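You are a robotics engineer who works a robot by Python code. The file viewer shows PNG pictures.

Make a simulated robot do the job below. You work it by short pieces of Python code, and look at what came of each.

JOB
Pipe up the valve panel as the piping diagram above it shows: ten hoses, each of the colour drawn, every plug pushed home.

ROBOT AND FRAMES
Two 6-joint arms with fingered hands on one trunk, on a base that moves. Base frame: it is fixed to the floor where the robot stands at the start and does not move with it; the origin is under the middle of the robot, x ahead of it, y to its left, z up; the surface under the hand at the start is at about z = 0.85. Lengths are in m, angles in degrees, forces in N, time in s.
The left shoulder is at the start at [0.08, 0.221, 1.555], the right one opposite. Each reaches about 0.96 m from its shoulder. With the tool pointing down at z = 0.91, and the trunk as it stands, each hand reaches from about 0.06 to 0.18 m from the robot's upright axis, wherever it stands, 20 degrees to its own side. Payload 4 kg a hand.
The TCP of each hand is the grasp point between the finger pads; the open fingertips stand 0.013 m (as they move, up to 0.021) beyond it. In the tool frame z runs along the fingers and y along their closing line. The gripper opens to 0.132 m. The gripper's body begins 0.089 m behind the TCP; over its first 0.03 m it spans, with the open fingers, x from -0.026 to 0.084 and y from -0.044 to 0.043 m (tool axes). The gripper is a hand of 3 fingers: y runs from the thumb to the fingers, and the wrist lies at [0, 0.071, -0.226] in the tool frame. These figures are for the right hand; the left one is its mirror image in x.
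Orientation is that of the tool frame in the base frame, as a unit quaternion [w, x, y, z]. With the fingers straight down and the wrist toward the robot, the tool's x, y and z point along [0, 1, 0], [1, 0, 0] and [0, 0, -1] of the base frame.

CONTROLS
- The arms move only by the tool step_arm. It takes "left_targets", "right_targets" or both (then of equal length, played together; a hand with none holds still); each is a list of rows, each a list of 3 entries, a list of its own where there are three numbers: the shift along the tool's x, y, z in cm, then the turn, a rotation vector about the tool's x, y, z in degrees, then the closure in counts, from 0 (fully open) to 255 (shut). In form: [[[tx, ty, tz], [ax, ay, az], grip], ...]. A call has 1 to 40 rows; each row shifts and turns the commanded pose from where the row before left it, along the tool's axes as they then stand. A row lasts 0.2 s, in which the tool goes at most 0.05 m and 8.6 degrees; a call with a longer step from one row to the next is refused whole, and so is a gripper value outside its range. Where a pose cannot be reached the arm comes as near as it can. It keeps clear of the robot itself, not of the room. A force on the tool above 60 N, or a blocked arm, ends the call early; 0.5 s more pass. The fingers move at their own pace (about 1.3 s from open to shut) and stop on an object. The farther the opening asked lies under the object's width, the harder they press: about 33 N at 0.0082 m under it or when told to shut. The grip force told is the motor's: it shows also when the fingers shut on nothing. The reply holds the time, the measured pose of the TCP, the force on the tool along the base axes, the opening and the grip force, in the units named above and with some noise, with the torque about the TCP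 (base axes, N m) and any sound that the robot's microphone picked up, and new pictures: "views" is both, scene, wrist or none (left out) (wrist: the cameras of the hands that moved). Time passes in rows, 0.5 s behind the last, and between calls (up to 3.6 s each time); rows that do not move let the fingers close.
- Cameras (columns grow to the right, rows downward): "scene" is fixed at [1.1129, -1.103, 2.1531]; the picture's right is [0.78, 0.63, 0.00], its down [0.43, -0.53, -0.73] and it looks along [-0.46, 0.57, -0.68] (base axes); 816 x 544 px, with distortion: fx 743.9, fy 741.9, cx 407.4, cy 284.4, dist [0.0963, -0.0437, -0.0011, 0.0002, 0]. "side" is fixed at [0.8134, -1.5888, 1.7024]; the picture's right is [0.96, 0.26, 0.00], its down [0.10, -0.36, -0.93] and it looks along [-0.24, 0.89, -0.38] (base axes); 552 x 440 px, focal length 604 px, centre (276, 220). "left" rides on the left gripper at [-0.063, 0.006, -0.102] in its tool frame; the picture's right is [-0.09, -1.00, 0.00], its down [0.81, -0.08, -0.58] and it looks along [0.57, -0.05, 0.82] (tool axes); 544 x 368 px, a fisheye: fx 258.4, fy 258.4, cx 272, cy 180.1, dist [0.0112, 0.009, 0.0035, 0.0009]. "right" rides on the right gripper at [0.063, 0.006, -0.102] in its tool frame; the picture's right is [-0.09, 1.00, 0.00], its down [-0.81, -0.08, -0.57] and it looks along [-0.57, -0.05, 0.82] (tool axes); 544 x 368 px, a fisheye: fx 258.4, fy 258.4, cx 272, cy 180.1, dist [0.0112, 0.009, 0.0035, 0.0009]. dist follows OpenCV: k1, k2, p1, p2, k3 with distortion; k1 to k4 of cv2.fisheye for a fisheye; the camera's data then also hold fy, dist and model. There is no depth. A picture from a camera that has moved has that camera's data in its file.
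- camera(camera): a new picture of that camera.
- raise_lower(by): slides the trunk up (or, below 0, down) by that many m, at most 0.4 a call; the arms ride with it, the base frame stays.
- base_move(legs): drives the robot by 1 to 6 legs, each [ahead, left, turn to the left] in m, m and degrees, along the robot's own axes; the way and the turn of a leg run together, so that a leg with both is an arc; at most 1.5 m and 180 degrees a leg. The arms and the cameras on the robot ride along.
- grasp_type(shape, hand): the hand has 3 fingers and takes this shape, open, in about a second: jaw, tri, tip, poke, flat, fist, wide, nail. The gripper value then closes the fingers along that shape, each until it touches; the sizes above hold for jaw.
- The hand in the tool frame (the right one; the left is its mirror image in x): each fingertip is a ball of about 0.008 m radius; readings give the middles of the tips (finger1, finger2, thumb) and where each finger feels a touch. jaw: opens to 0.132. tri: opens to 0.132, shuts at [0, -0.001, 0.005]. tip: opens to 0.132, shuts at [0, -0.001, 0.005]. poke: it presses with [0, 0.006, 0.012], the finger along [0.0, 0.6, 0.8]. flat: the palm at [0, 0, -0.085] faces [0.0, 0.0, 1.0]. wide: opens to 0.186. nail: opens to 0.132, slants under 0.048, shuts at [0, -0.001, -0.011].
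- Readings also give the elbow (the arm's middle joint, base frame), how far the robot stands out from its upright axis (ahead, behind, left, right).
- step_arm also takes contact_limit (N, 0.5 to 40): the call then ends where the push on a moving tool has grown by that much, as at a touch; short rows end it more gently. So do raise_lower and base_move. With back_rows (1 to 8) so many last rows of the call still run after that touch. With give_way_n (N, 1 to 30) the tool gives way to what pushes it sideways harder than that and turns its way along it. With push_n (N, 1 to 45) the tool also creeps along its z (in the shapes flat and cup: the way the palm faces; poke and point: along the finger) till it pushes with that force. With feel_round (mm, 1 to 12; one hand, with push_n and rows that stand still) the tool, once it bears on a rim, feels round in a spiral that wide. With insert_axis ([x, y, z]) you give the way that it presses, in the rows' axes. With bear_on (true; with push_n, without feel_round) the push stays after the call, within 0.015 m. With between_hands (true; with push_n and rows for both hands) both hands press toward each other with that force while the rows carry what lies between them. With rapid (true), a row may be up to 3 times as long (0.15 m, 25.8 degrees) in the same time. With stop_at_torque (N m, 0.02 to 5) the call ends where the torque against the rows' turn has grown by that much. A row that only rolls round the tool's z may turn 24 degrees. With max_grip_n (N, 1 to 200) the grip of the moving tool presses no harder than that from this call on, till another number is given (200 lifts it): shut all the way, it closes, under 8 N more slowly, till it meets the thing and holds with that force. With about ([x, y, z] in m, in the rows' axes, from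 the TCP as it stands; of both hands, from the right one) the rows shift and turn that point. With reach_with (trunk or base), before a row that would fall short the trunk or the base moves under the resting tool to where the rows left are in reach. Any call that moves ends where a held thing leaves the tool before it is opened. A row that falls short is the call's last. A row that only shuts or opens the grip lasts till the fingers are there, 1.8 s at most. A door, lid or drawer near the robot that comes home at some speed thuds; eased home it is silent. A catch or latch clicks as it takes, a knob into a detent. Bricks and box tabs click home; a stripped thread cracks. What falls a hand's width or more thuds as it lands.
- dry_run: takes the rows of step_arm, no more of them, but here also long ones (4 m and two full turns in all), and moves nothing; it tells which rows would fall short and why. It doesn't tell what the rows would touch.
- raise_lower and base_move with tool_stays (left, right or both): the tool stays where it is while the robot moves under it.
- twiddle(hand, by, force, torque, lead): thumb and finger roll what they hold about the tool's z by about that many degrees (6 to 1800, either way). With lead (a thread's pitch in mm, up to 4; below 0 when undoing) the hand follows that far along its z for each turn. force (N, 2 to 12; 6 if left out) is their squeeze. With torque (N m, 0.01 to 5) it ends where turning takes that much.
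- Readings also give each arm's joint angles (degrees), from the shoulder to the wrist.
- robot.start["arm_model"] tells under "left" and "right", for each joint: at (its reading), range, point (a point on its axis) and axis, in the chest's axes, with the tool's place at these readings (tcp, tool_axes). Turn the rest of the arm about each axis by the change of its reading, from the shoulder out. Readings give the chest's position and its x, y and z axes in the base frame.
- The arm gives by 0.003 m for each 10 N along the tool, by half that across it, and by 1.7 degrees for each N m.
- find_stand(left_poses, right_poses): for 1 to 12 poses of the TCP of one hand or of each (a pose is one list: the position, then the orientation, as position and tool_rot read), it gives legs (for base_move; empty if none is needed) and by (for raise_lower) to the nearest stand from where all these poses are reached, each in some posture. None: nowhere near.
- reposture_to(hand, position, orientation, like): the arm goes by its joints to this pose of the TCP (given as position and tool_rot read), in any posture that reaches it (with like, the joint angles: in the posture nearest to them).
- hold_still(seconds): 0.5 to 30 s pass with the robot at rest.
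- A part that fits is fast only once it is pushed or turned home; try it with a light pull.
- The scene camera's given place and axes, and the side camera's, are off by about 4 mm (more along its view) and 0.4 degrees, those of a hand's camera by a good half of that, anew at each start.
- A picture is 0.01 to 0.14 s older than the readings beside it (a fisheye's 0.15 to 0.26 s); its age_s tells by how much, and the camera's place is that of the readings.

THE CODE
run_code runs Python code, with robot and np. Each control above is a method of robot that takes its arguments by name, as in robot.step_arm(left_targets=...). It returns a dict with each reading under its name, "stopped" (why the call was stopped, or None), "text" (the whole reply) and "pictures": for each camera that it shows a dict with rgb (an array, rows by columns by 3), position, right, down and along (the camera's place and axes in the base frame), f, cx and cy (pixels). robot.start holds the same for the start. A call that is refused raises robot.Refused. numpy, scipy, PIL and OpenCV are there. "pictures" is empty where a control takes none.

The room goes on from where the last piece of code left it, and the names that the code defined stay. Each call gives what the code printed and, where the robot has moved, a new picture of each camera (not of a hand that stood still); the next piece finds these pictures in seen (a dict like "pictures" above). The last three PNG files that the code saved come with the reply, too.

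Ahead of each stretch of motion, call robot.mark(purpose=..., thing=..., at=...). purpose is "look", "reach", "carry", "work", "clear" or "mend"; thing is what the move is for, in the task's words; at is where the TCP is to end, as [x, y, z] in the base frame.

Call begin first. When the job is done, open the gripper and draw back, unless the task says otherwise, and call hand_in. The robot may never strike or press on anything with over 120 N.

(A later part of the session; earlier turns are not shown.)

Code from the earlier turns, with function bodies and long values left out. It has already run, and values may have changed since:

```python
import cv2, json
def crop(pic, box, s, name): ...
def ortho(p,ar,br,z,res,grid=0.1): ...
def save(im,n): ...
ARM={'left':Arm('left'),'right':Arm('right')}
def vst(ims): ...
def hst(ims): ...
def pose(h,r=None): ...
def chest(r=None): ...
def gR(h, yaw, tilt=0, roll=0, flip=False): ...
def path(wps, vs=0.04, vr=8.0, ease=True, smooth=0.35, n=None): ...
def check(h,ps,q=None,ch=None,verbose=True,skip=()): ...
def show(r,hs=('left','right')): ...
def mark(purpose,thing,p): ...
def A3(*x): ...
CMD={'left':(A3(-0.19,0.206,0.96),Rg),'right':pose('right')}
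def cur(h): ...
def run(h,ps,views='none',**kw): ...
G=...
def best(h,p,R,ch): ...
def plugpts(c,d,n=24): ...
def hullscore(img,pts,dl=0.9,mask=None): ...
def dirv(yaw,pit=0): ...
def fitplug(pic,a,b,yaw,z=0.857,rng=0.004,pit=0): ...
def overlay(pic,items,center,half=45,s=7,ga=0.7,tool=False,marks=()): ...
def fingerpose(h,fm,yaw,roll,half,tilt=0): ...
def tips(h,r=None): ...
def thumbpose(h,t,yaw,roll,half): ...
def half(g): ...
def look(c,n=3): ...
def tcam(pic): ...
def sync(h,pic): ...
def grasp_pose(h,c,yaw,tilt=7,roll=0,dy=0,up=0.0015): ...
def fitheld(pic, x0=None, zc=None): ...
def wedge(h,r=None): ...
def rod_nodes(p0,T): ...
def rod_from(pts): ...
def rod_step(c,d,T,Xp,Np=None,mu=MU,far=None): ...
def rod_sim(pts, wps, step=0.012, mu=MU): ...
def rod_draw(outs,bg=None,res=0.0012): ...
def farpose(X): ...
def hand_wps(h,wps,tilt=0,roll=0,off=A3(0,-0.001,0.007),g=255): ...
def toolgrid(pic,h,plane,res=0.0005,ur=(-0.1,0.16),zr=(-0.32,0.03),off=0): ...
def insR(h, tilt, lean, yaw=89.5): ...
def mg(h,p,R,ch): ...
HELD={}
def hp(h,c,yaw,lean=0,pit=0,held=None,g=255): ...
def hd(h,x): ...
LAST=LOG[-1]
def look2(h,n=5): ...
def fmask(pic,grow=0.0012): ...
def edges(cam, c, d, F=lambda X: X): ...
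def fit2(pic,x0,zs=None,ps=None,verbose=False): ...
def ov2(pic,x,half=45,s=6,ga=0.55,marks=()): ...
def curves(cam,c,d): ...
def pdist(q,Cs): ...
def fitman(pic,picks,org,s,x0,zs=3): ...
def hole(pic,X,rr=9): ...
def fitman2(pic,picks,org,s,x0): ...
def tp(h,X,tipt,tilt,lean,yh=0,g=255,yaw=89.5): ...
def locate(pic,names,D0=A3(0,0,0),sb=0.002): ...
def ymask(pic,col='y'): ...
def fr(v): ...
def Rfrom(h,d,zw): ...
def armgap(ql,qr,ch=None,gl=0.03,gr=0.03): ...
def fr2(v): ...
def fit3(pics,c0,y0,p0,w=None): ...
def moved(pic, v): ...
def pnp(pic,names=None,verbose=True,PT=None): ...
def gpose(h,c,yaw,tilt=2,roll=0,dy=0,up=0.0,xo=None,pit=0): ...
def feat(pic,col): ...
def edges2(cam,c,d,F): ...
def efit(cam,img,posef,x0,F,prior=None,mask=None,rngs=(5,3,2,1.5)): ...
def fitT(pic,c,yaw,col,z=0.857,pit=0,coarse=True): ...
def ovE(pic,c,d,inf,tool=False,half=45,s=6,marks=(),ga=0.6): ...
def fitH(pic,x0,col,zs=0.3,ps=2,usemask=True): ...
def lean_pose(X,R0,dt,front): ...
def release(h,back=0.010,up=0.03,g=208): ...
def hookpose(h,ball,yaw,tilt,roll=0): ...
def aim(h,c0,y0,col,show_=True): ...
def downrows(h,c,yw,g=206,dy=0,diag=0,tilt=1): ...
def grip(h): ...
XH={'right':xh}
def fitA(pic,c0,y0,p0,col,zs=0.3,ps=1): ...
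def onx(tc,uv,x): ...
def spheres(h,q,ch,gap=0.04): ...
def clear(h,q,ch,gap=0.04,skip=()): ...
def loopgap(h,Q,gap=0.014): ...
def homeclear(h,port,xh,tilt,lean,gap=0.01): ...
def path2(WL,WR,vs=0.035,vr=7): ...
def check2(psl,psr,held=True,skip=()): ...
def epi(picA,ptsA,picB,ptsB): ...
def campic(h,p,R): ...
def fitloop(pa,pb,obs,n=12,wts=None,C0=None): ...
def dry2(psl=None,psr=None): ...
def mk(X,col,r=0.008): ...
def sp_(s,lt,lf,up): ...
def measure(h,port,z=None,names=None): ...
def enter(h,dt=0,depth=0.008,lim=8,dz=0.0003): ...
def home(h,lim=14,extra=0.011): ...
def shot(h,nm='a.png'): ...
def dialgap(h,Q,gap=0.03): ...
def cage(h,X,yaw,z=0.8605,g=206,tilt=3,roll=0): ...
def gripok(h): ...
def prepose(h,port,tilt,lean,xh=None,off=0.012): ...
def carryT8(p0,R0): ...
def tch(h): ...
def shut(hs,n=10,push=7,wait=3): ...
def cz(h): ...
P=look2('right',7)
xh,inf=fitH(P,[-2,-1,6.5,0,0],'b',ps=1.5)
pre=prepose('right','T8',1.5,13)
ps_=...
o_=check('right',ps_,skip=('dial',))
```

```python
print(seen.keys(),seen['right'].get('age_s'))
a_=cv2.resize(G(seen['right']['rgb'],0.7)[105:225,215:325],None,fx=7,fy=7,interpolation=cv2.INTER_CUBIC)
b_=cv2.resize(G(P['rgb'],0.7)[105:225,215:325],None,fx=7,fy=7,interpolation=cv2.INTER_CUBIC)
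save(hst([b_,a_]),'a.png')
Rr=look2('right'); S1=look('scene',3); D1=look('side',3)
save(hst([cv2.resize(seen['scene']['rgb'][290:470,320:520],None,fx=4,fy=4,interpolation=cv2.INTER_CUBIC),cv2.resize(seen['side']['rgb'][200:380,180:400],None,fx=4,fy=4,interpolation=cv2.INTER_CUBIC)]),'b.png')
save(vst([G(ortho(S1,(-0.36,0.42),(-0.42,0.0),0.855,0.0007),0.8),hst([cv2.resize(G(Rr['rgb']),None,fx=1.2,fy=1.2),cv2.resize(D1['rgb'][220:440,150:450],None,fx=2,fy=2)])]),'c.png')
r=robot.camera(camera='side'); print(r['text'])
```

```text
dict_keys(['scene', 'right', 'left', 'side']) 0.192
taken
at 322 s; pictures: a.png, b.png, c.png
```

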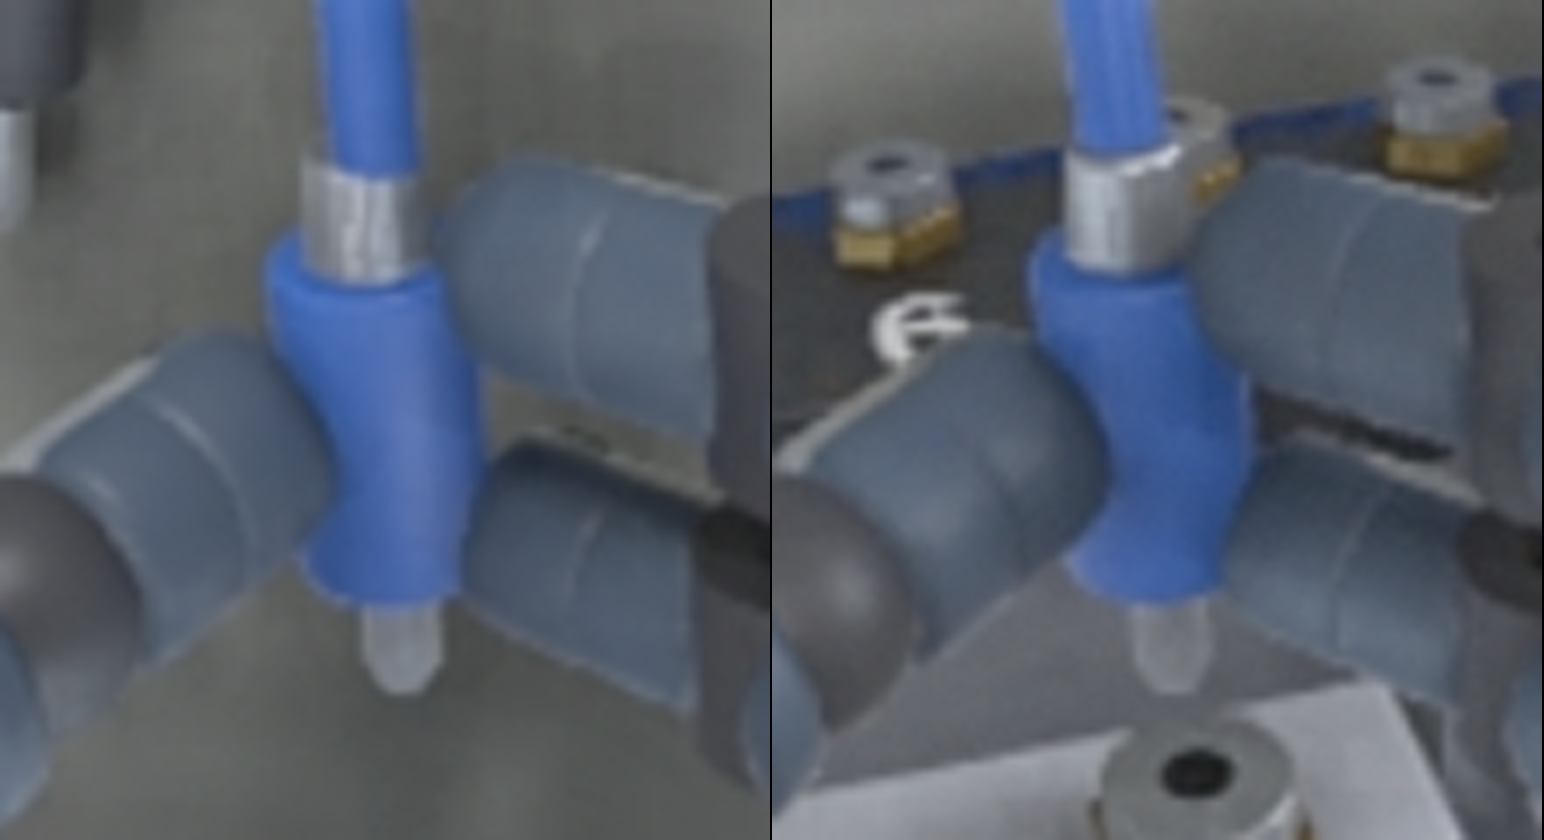

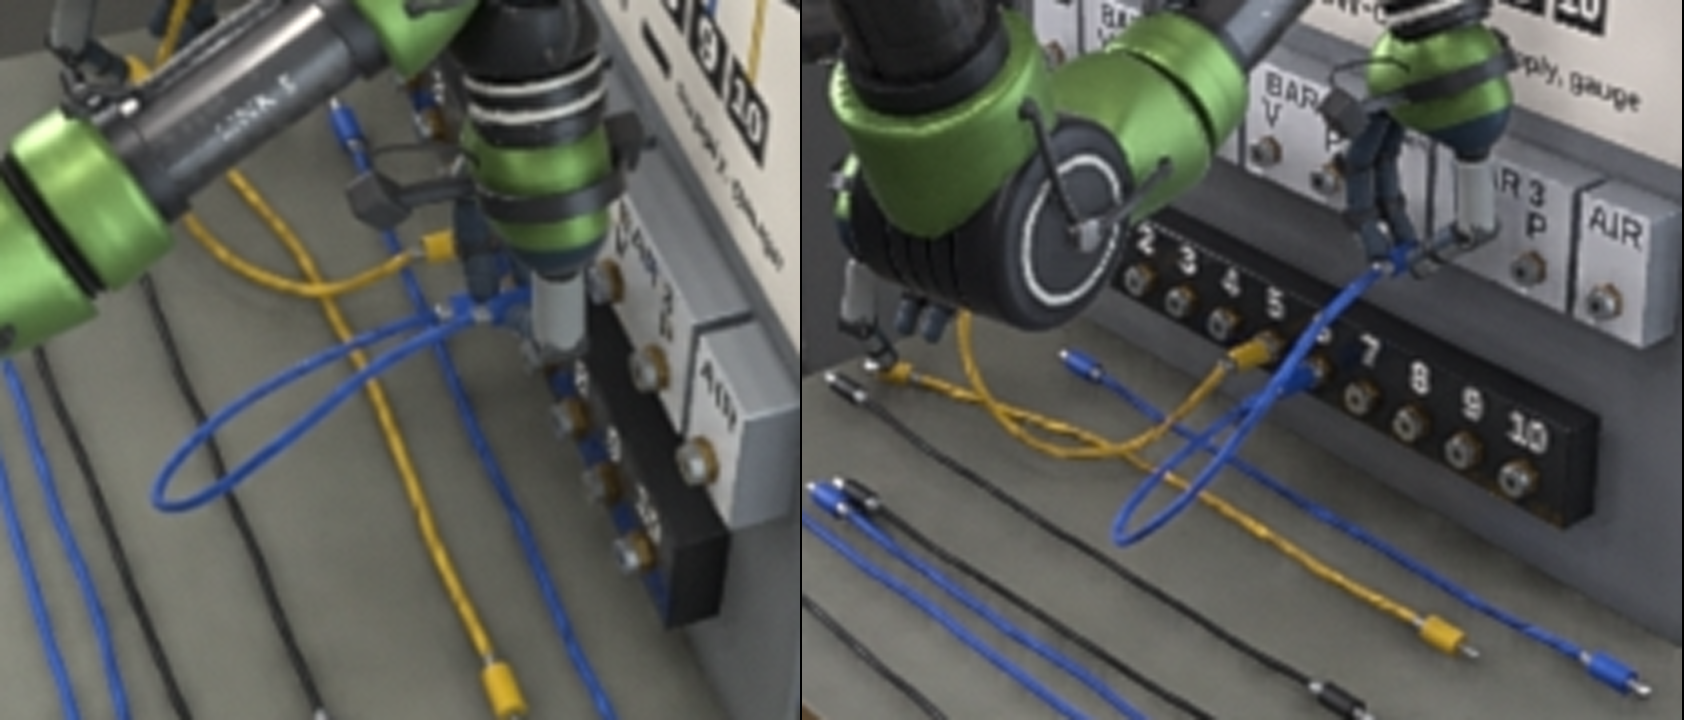

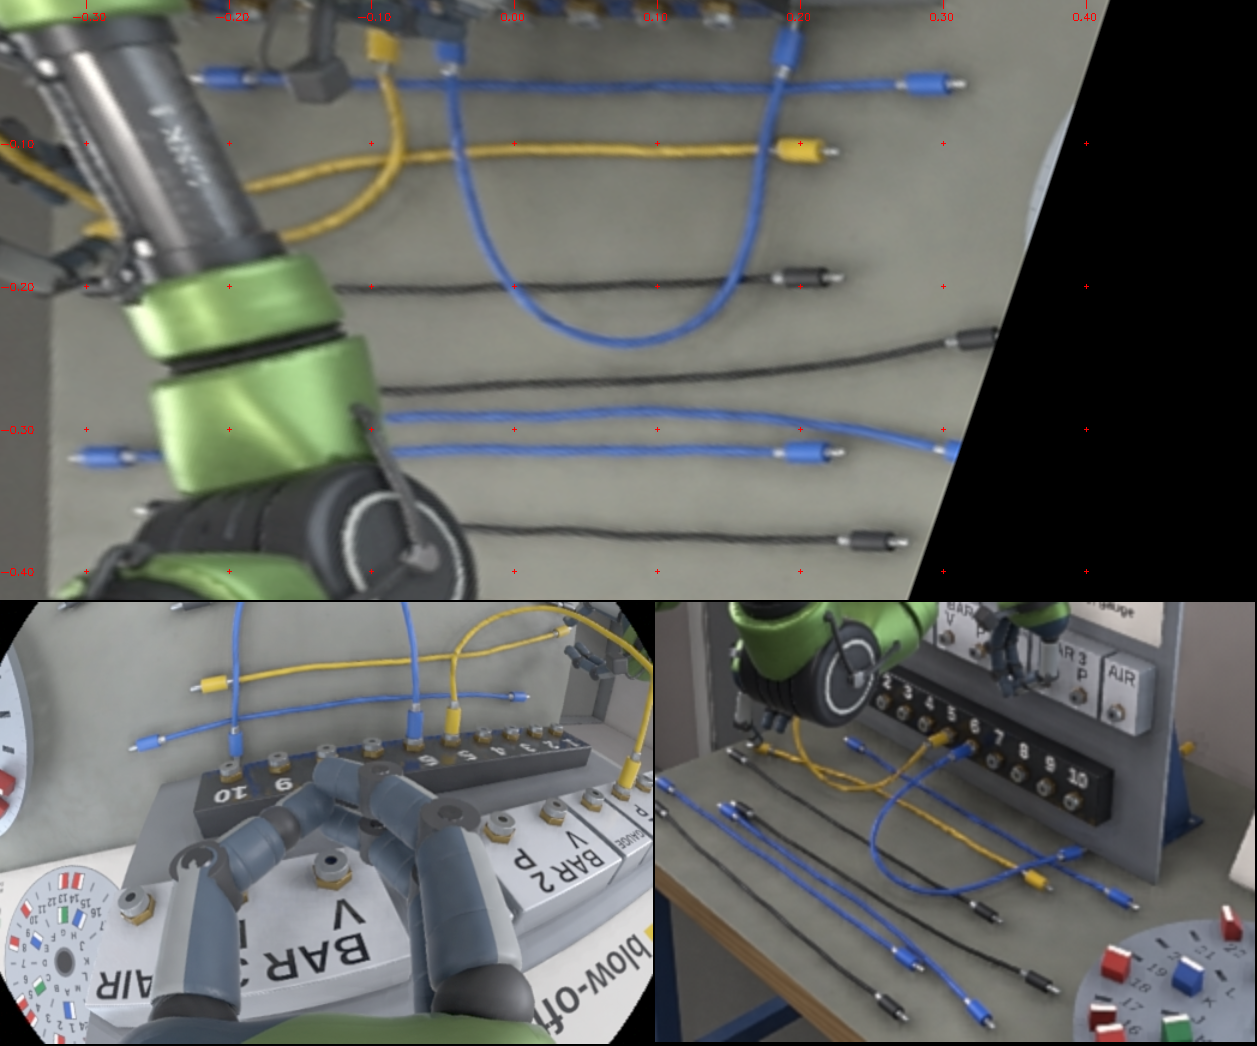

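```python
XH['right']=A3(-1,-1.5,7,0,1); HELD['right']=hd('right',XH['right'])
Rr=look2('right',7); sync('right',Rr); Rp=pnp(Rr); S1=look('scene',5); D1=look('side',5)
c,yw,inf=fitT(Rp,A3(0.19,-0.034,0.857),84,'b'); print(c,yw,inf['rms'])
save(hst([G(ortho(p_,(0.1,0.32),(-0.22,0.0),0.86,0.0004,0.02),0.7) for p_ in(Rp,S1,D1)]),'a.png')
crop(G(Rr['rgb']),(170,60,310,200),6,'b.png')
```

```text
pnp [-1.   0.2  0.7] [-0.24 -0.14  0.  ] sd [0.4 0.4 0.3] {'B7': (-0.1, 0.2), 'B8': (-0.1, -0.2), 'B9': (0.1, -0.2), 'T4': (-0.1, -0.0), 'T5': (0.0, 0.0), 'T6': (0.1, 0.0), 'T8': (-0.0, -0.0), 'T10': (0.1, 0.1)}
[ 0.1912 -0.0341  0.857 ] 81.13704298533419 0.31
at 322 s; pictures: a.png, b.png
```

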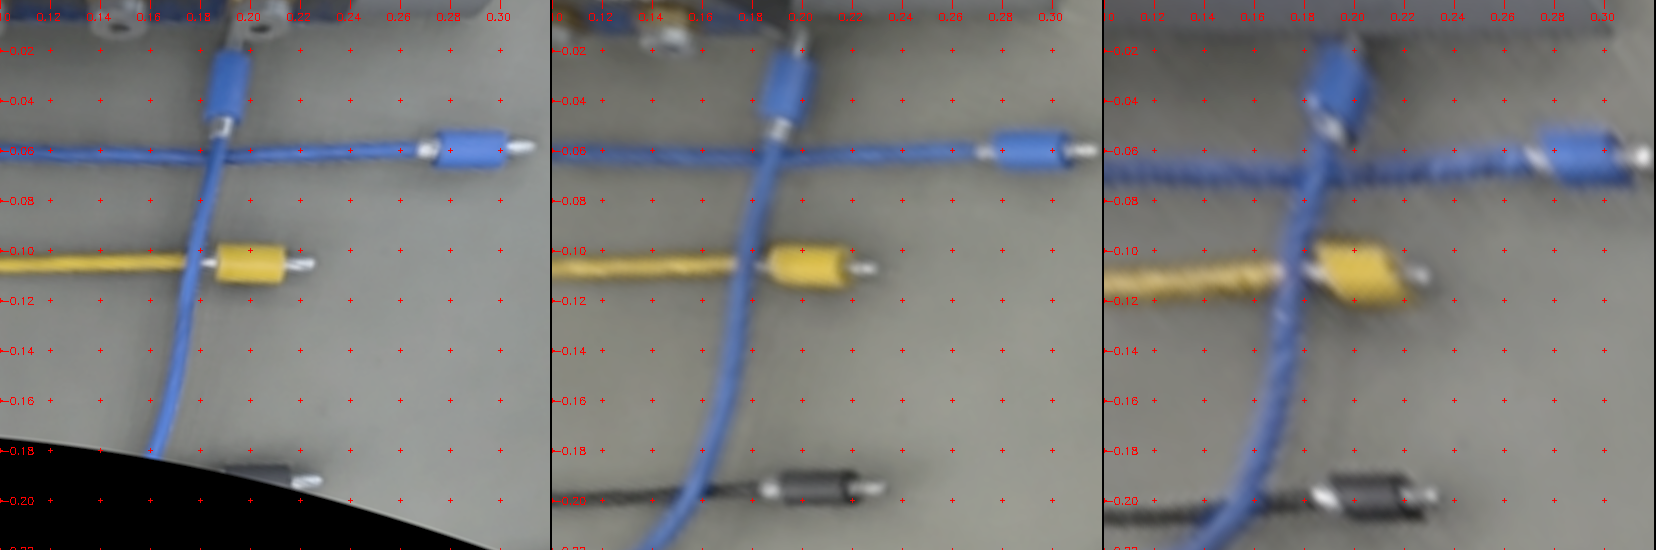

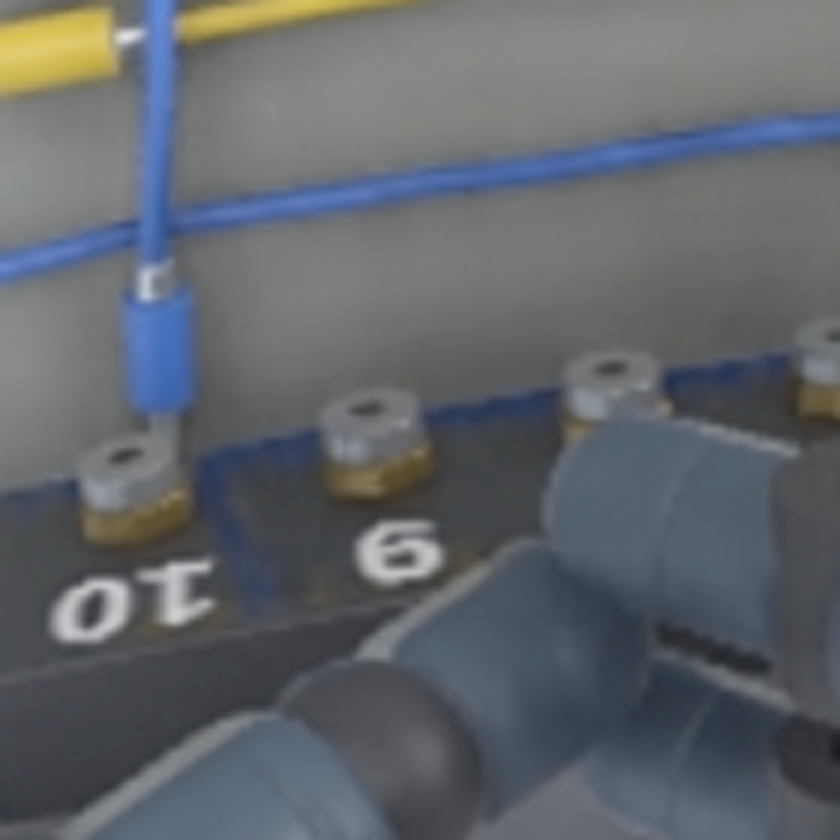

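```python
pn=cage('right',(0.1812,-0.0835),79,z=0.8625,g=222,tilt=3,roll=1)
hv=(pn[0]+A3(0,-0.002,0.025),gR('right',80,6,3),222)
psr=path([cur('right'),(A3(0.16,-0.105,1.0),insR('right',6,10,85),222),hv],vs=0.035)+path([hv,pn],vs=0.007,ease=False)
o_=check('right',psr); print(np.round(o_['m']))
if dry2(None,psr) and o_['margin']>1.5 and o_['clear']>0.003:
    mark('mend','blue hose: lift the fallen plug out from under the block',pn[0]); r=run('right',psr); tch('right'); show(r,('right',))
```

```text
right n 12 ikerr 0.0000 margin 4.8@0 [ -11.   15.   94.  -29. -110.  -88.] maxstep 9 clear -0.010 wrist-T8@11 end [-11.  22.  46. -37. -85. -57.]
[ 5.  8. 12. 15. 19. 23. 26. 27. 28. 28. 29. 30.]
dry: every row is in reach
at 322 s; pictures: scene, right, side
```

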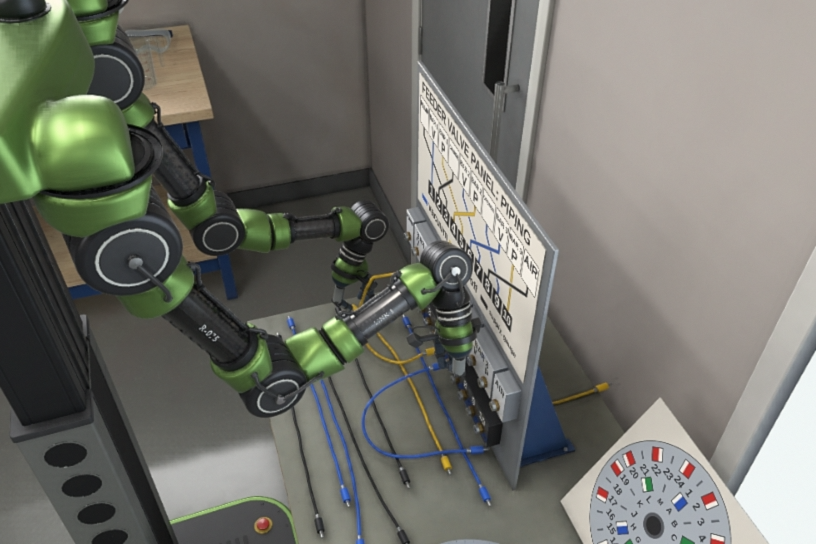

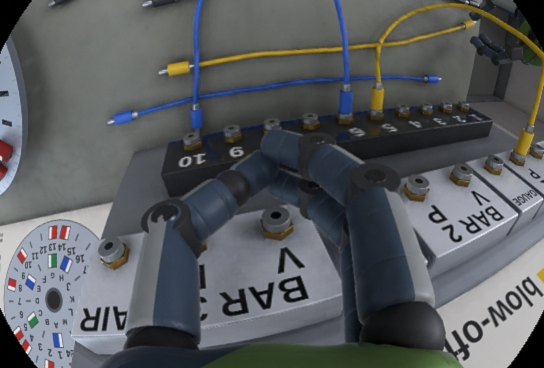

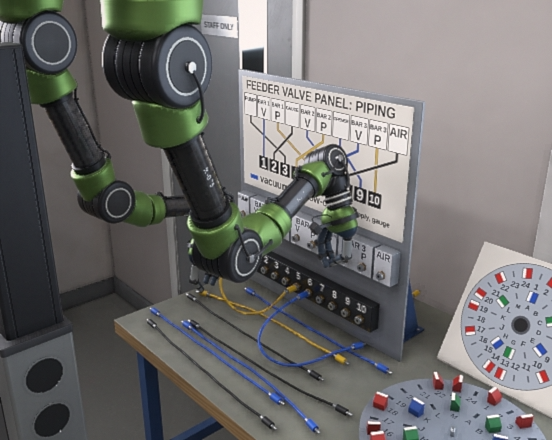

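```python
pn=cage('right',(0.1815,-0.0825),82,z=0.863,g=222,tilt=7,roll=1)
hv=(pn[0]+A3(0,-0.003,0.025),gR('right',83,9,3),222)
psr=path([cur('right'),(A3(0.16,-0.105,1.0),insR('right',7,10,86),222),hv],vs=0.035)+path([hv,pn],vs=0.007,ease=False)
o_=check('right',psr); print(np.round(o_['m']))
if dry2(None,psr) and o_['margin']>1.5 and o_['clear']>0.003:
    mark('mend','blue hose: lift the fallen plug out from under the block',pn[0]); r=run('right',psr); tch('right'); show(r,('right',))
```

```text
right n 12 ikerr 0.0000 margin 4.9@0 [ -11.   15.   95.  -29. -110.  -88.] maxstep 8 clear 0.006 wrist-T8@11 end [-12.  19.  52. -39. -83. -58.]
[ 5.  8. 12. 17. 21. 26. 29. 30. 31. 31. 32. 32.]
dry: every row is in reach
right gap 17.1 gf 0.1 tips [[17.5, 5.4], [16.2, 5.2], [-17.1, 3.8]] d [None, None, None]  
right p [ 0.1806 -0.0833  0.8689] F [0.0841 0.0542 0.8   ] M [ 0.0163 -0.0252  0.04  ] gap 0.0171 gf 0.1 q [-12.2  18.1  53.2 -38.9 -83.1 -57.6]
t 325.1 chest [-0.0076 -0.6343  1.5845] {'stopped': None, "right joints allow a turn about the tool's z of": [250.0, -100.0]}
at 325 s; pictures: scene, right, side
```

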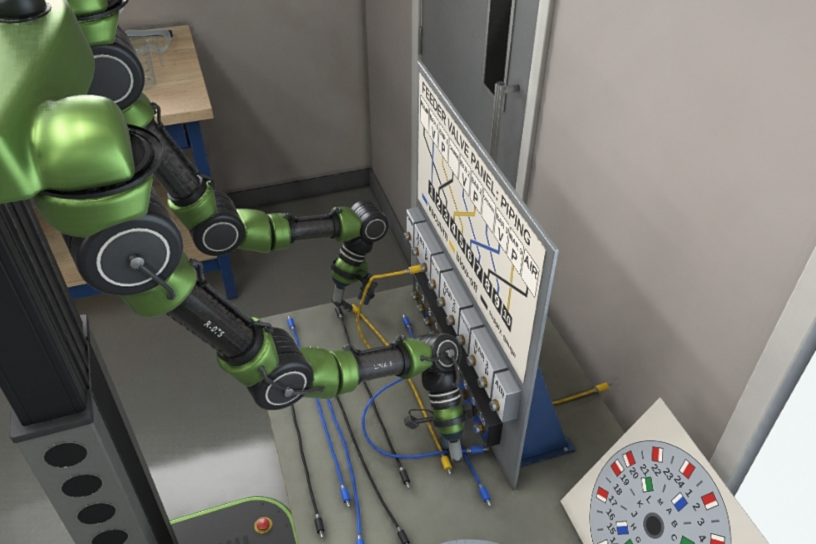

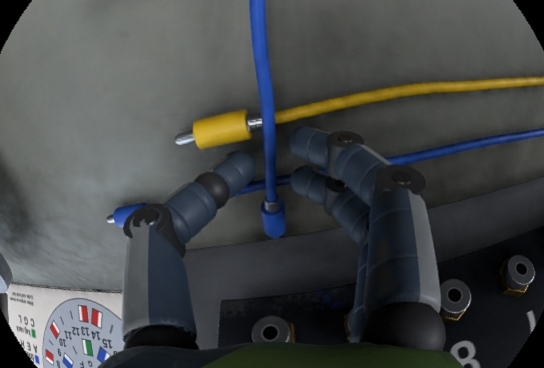

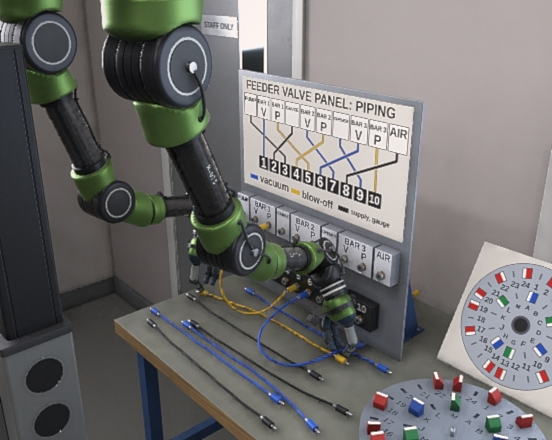

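```python
p0,R0=pose('right')[0],CMD['right'][1]; CMD['right']=(p0,R0)
p1=p0+A3(0,0,-0.003)
r=run('right',[(p0+A3(0,0,-0.0015),R0,222),(p1,R0,228),(p1,R0,255)],max_grip_n=2.5); tch('right'); show(r,('right',))
```

```text
right gap 13.7 gf 2.5 tips [[14.2, 4.8], [12.5, 4.6], [-14.1, 2.9]] d [[3.4, -1.4, 9.1], None, None]  
right p [ 0.1807 -0.082   0.8657] F [-0.7154  0.3717  2.6   ] M [-0.0355  0.0366  0.01  ] gap 0.0137 gf 2.5 q [-12.2  18.5  52.1 -38.9 -82.6 -57.1]
t 330.8 chest [-0.0079 -0.6344  1.5845] {'stopped': None, 'right_touch': [[0.0158, 0.0128, 0.0139], None, None], "right joints allow a turn about the tool's z of": [250.0, -100.0]}
at 331 s; pictures: scene, right, side
```

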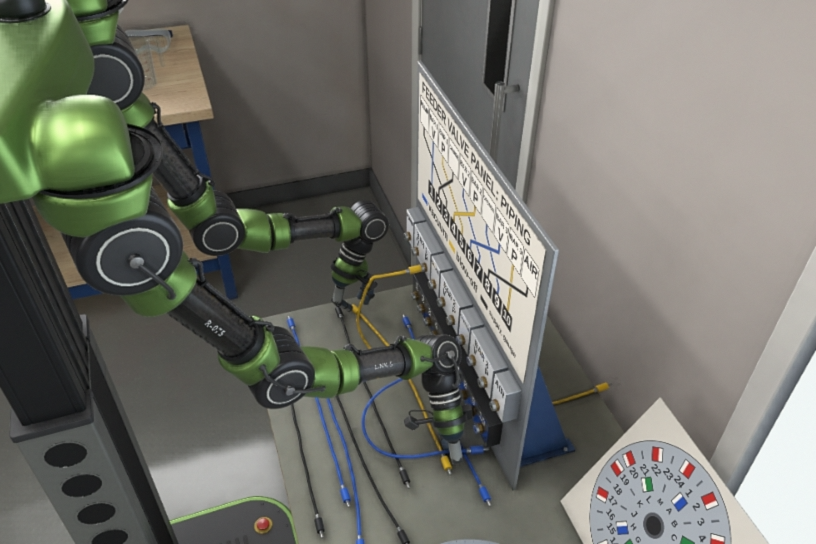

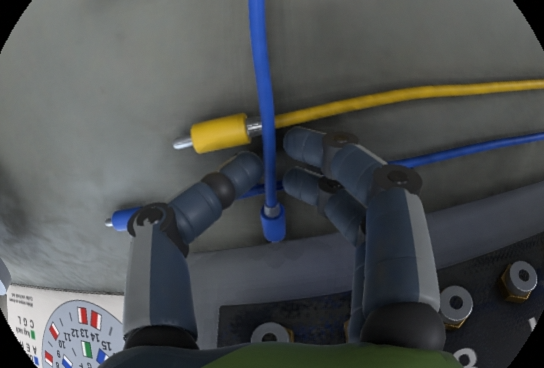

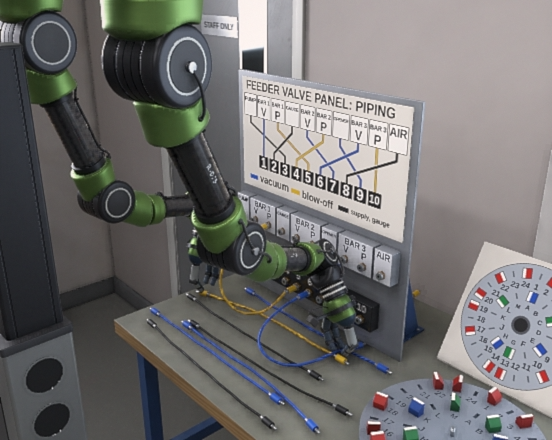

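```python
p0,R0=CMD['right']; p1=p0+A3(0,0,0.0015)
r=run('right',[(p1,R0,255),(p1,R0,255),(p1,R0,255),(p1,R0,255)],max_grip_n=3.2); tch('right'); show(r,('right',))
```

```text
right gap 3.5 gf 0.1 tips [[10.5, 4.7], [9.3, 5.3], [-11.1, 4.4]] d [[3.7, -1.6, 8.8], None, None]  
right p [ 0.1804 -0.0817  0.8649] F [-0.8406 -0.5417  0.5   ] M [-0.0607  0.0204  0.01  ] gap 0.0035 gf 0.1 q [-12.2  18.5  52.1 -39.  -82.6 -57.2]
t 334.6 chest [-0.0077 -0.6343  1.5845] {'stopped': None, 'left_mean force': [0.26, 0.12, 0.1], 'right_mean force': [-0.34, 0.49, 0.2], 'right_touch': [[0.0155, 0.0089, 0.0135], None, None], "right joints allow a turn about the tool's z of": [250.0, -100.0]}
at 335 s; pictures: scene, right, side
```

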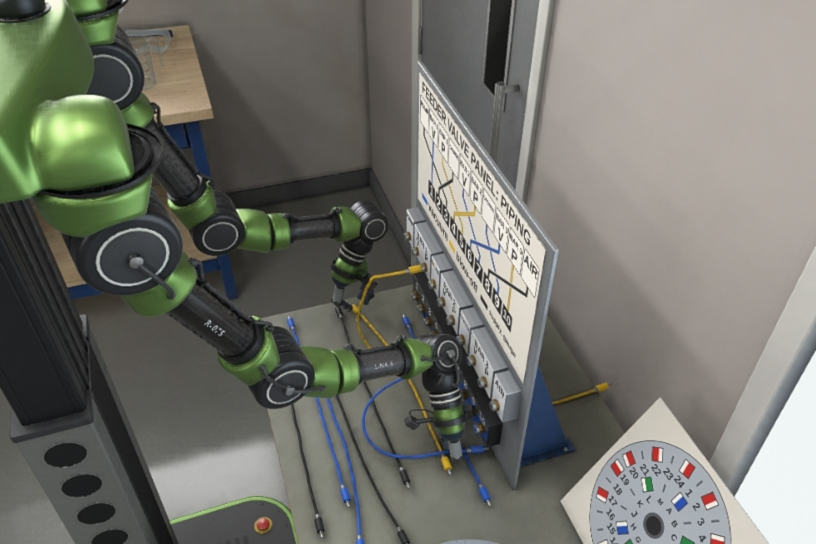

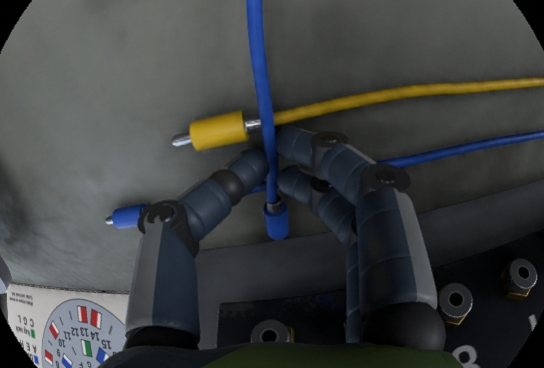

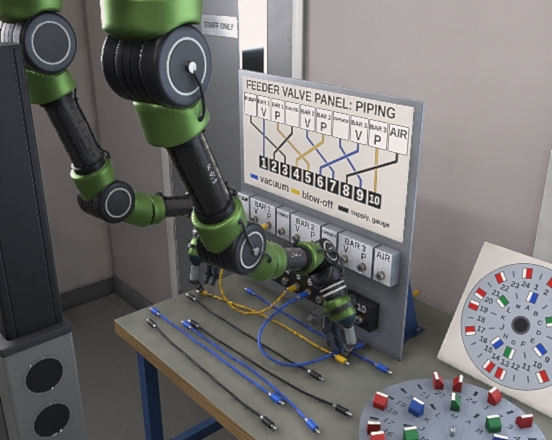

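```python
P=look2('right',5); crop(G(P['rgb'],0.6),(205,95,345,255),6,'a.png')
```

```text
at 336 s; pictures: a.png
```

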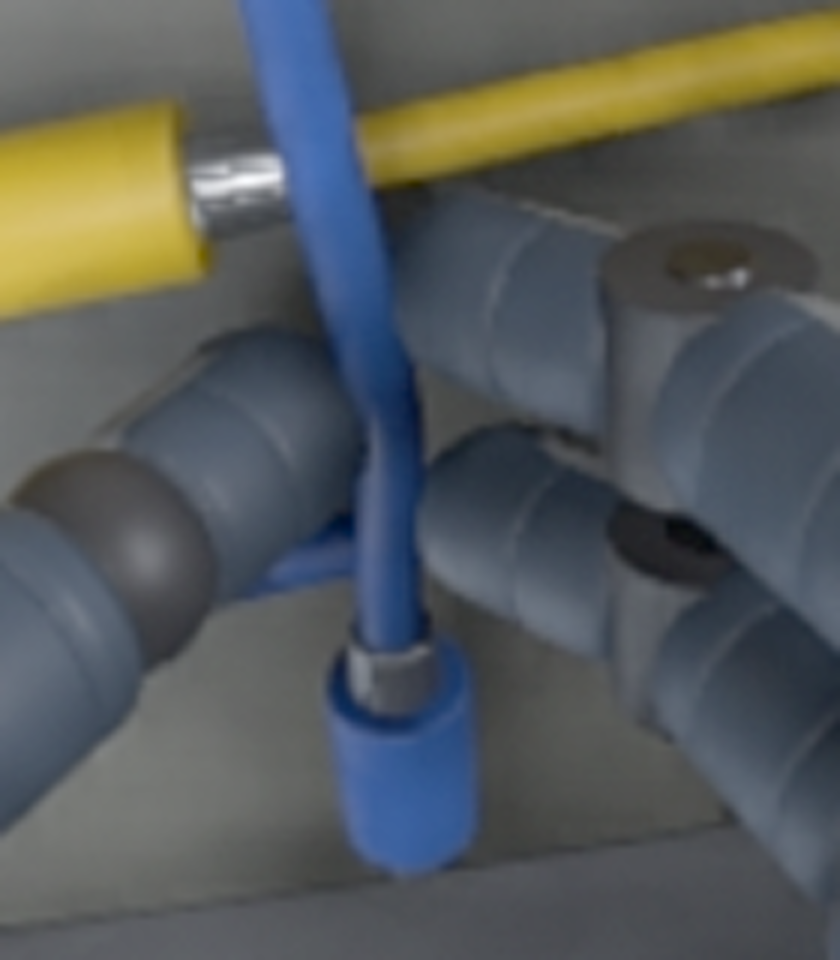

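```python
p0,R0=CMD['right']
e1=cage('right',(0.272,-0.187),33,z=0.8635,g=255,tilt=3,roll=1)
psr=path([cur('right'),(p0+A3(0,-0.003,0.022),R0,255),(p0+A3(0.008,-0.04,0.045),gR('right',76,9,3),255),(A3(0.245,-0.175,0.91),gR('right',48,6,4),255),(e1[0]+A3(0,0,0.012),e1[1],255),e1],vs=0.014,vr=5)
o_=check('right',psr,skip=('dial',)); print(np.round(o_['m']))
if dry2(None,psr) and o_['margin']>1.5 and o_['clear']>0.003:
    mark('mend','blue hose: lay the plug on the free part of the table',e1[0]); r=run('right',psr); tch('right'); show(r,('right',))
```

```text
right n 17 ikerr 0.0000 margin 7.3@14 [   2.    8.   69.  -25. -108.  -35.] maxstep 5 clear 0.009 wrist-T8@0 end [   3.    9.   65.  -24. -106.  -34.]
[32. 30. 27. 25. 23. 21. 19. 17. 15. 13. 11.  9.  8.  8.  7.  8.  9.]
dry: every row is in reach
right gap 0.0 gf 2.7 tips [[7.5, 5.9], [8.3, 6.2], [-12.5, 5.9]] d [None, None, None]  
right p [ 0.2734 -0.1856  0.8681] F [ 0.4987 -0.0355  0.6   ] M [ 0.0336  0.0217 -0.02  ] gap 0.0 gf 2.7 q [   2.4    9.4   65.3  -24.2 -106.   -33.8]
t 339.7 chest [-0.0051 -0.6345  1.5847] {'stopped': None, "right joints allow a turn about the tool's z of": [210.0, -130.0]}
at 340 s; pictures: scene, right, side
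```

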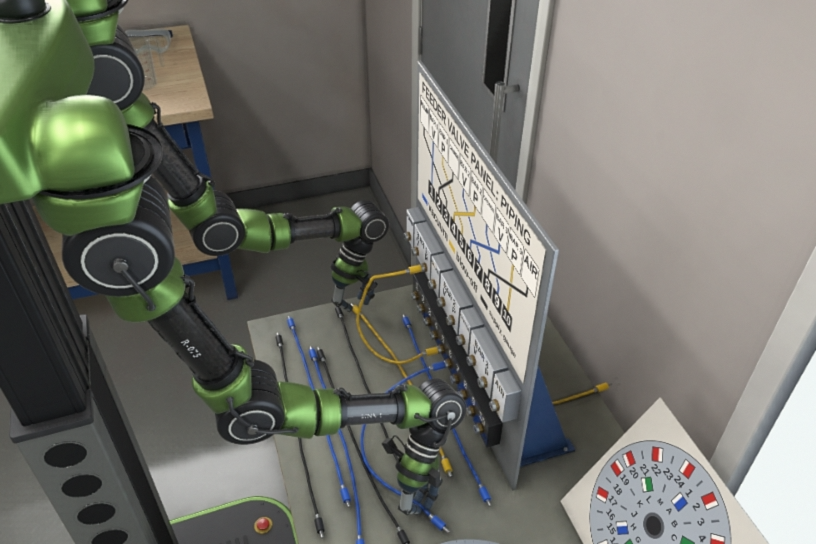

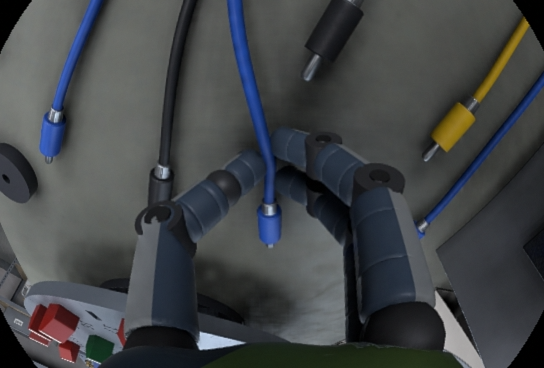

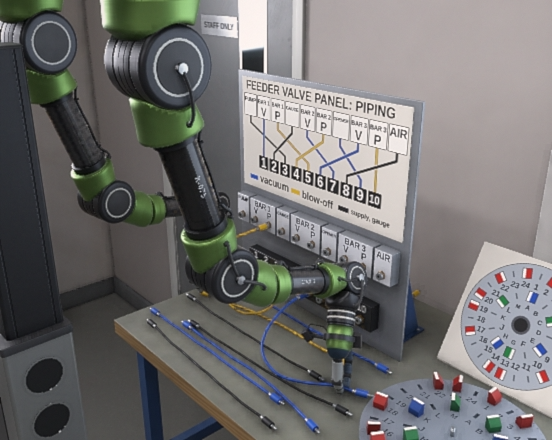

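```python
p0,R0=CMD['right']
ph,Rh=gpose('right',A3(0.318,-0.162,0.857),31,2,2,up=0.016)
psr=[(p0,R0,232),(p0,R0,212)]+path([(p0,R0,208),(p0+A3(0.01,0.005,0.009),R0,206),(ph,Rh,206)],vs=0.016)
o_=check('right',psr,skip=('dial',))
mark('mend','blue hose: pick up the plug',ph); r=run('right',psr); tch('right')
```

```text
right n 8 ikerr 0.0000 margin 8.5@3 [   4.   10.   66.  -25. -107.  -35.] maxstep 2 clear 0.021 wrist-T10@7 end [   9.   14.   61.  -25. -104.  -38.]
right gap 23.9 gf 0.1 tips [[20.2, 5.0], [19.8, 6.4], [-20.6, 4.4]] d [None, None, None]
at 343 s; pictures: scene, right, side
```

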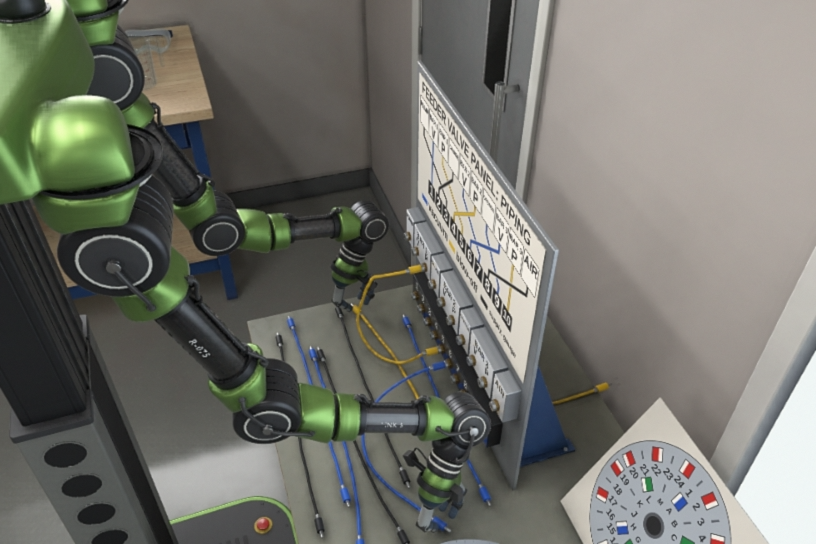

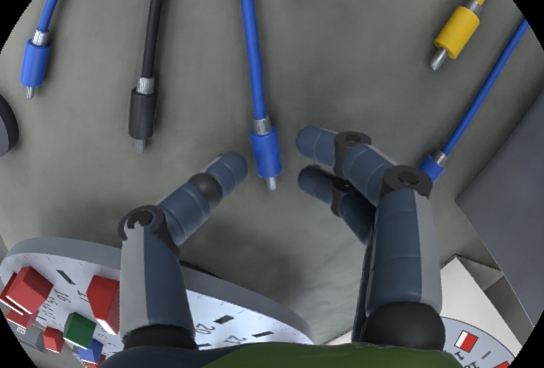

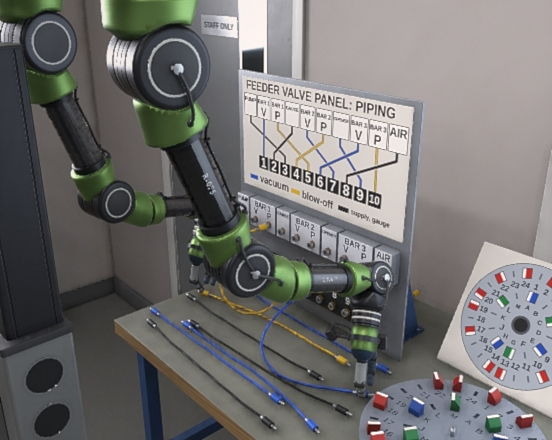

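```python
P=look2('right',3); im_=G(ortho(P,(0.24,0.40),(-0.24,-0.10),0.857,0.0003,0.02),0.7)
F_=feat(dict(rgb=im_),'b'); save(im_,'b.png')
def findplug(h,ar,br,col,P=None):
    P=P or look2(h,3); res=0.0005; im=ortho(P,ar,br,0.857,res,None); f=feat(dict(rgb=im),col); f[im.sum(2)==0]=-999
    th=dict(b=45,y=50,k=-np.median(im.mean(2)[im.sum(2)>0])*0.62)[col]; m=(f>th).astype(np.uint8); dt=cv2.distanceTransform(m,cv2.DIST_L2,5)
    core=dt>max(0.7*dt.max(),8); n,lab=cv2.connectedComponents(core.astype(np.uint8)); j=lab[np.unravel_index(dt.argmax(),dt.shape)]; yy,xx=np.nonzero(lab==j)
    X=np.c_[ar[0]+xx*res,br[1]-yy*res]; u,s,vt=np.linalg.svd(X-X.mean(0),full_matrices=False); return X.mean(0),np.degrees(np.arctan2(vt[0,1],vt[0,0]))%180,dt.max()*res
c0,y0,w_=findplug('right',(0.26,0.40),(-0.22,-0.10),'b',P); print(c0,y0,w_)
c,yw,im=aim('right',c0,y0,'b'); save(im,'a.png')
p_,R_=gpose('right',c,yw,1,0); q_=best('right',p_,R_,chest()); print(int(ARM['right'].margin(q_)),clear('right',q_,chest(),0.022,skip=('dial',)),dialgap('right',[q_],0.022))
```

```text
[ 0.322 -0.161] 33.967681528609575 0.0075906995
right plug [ 0.3195 -0.1626  0.857 ] 33.5 bloom 0.13 rms 0.26 tool [-0.1 -3.6 18.5]
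13 (0.0126, 'wrist', 'T10') (0.028, 'finger', 0)
at 343 s; pictures: b.png, a.png
```

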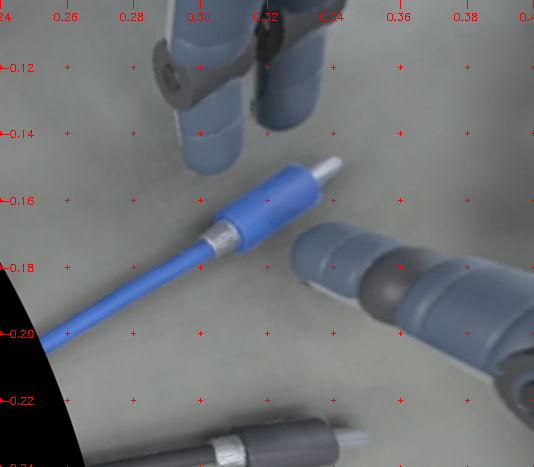

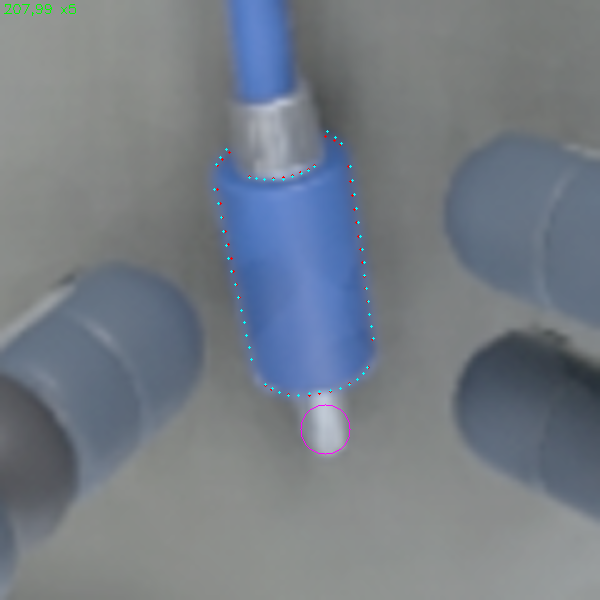

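```python
def wedg(h):
    t_=LAST.get(h+'_touch')
    if not t_ or any(t is None for t in t_): return 99
    T_=np.array(LAST[h+'_fingertips']); a_=[np.degrees(np.arctan2(t[2]-T_[k][2],abs(t[1]-T_[k][1]))) for k,t in enumerate(t_)]
    return (a_[0]+a_[1]+2*a_[2])/4
def seat(h,c,yw,g0=208,tilt=1,roll=0,xo=None):
    pg,Rg=gpose(h,c,yw,tilt,roll,up=0.0045,xo=xo); pa=pg+A3(0,0,0.006)
    return path([cur(h),(pa,Rg,g0)],vs=0.01,ease=False)+[(pg+A3(0,0,0.002),Rg,g0+6),(pg,Rg,222),(pg,Rg,230)]
psd=seat('right',c,yw-1,xo=0.0012); o_=check('right',psd,skip=('dial',))
mark('mend','blue hose: pick up the plug',psd[-1][0]); run('right',psd); tch('right'); print(pose('right')[0])
r=shut(['right'],n=15,push=7,wait=3); tch('right'); print(pose('right')[0],r['right_contact_force'])
p0,R0=CMD['right']; mark('carry','blue hose, plug to BAR 3 V',pre[0])
r=run('right',[(p0+A3(0,0,0.004),R0,255),(p0+A3(-0.001,0,0.010),R0,255),(p0+A3(-0.003,0,0.015),R0,255)]); tch('right'); print(cz('right'),wedg('right'))
```

```text
right n 4 ikerr 0.0000 margin 11.5@0 [   9.   16.   57.  -26. -104.  -39.] maxstep 4 clear 0.012 wrist-T10@2 end [   9.   17.   55.  -26. -102.  -39.]
right gap 12.6 gf 0.0 tips [[14.1, 4.4], [14.6, 5.2], [-14.5, 4.2]] d [None, None, None]  
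[ 0.3182 -0.1636  0.8673]
right gap 12.3 gf 15.2 tips [[12.1, 4.7], [11.8, 5.2], [-13.7, 2.7]] d [[0.8, -5.2, 3.9], [2.3, -4.9, 1.9], [-0.7, 6.4, 0.7]]  
[ 0.3187 -0.1621  0.8648] [0.0, 0.9, 3.4]
right gap 11.7 gf 14.6 tips [[12.1, 4.7], [11.8, 5.2], [-13.7, 2.7]] d [[-1.2, -5.8, 1.5], [0.5, -5.4, 0.9], [-0.3, 6.1, 2.2]]  
5.525 15.906687168753738
at 347 s; pictures: scene, right, side
```

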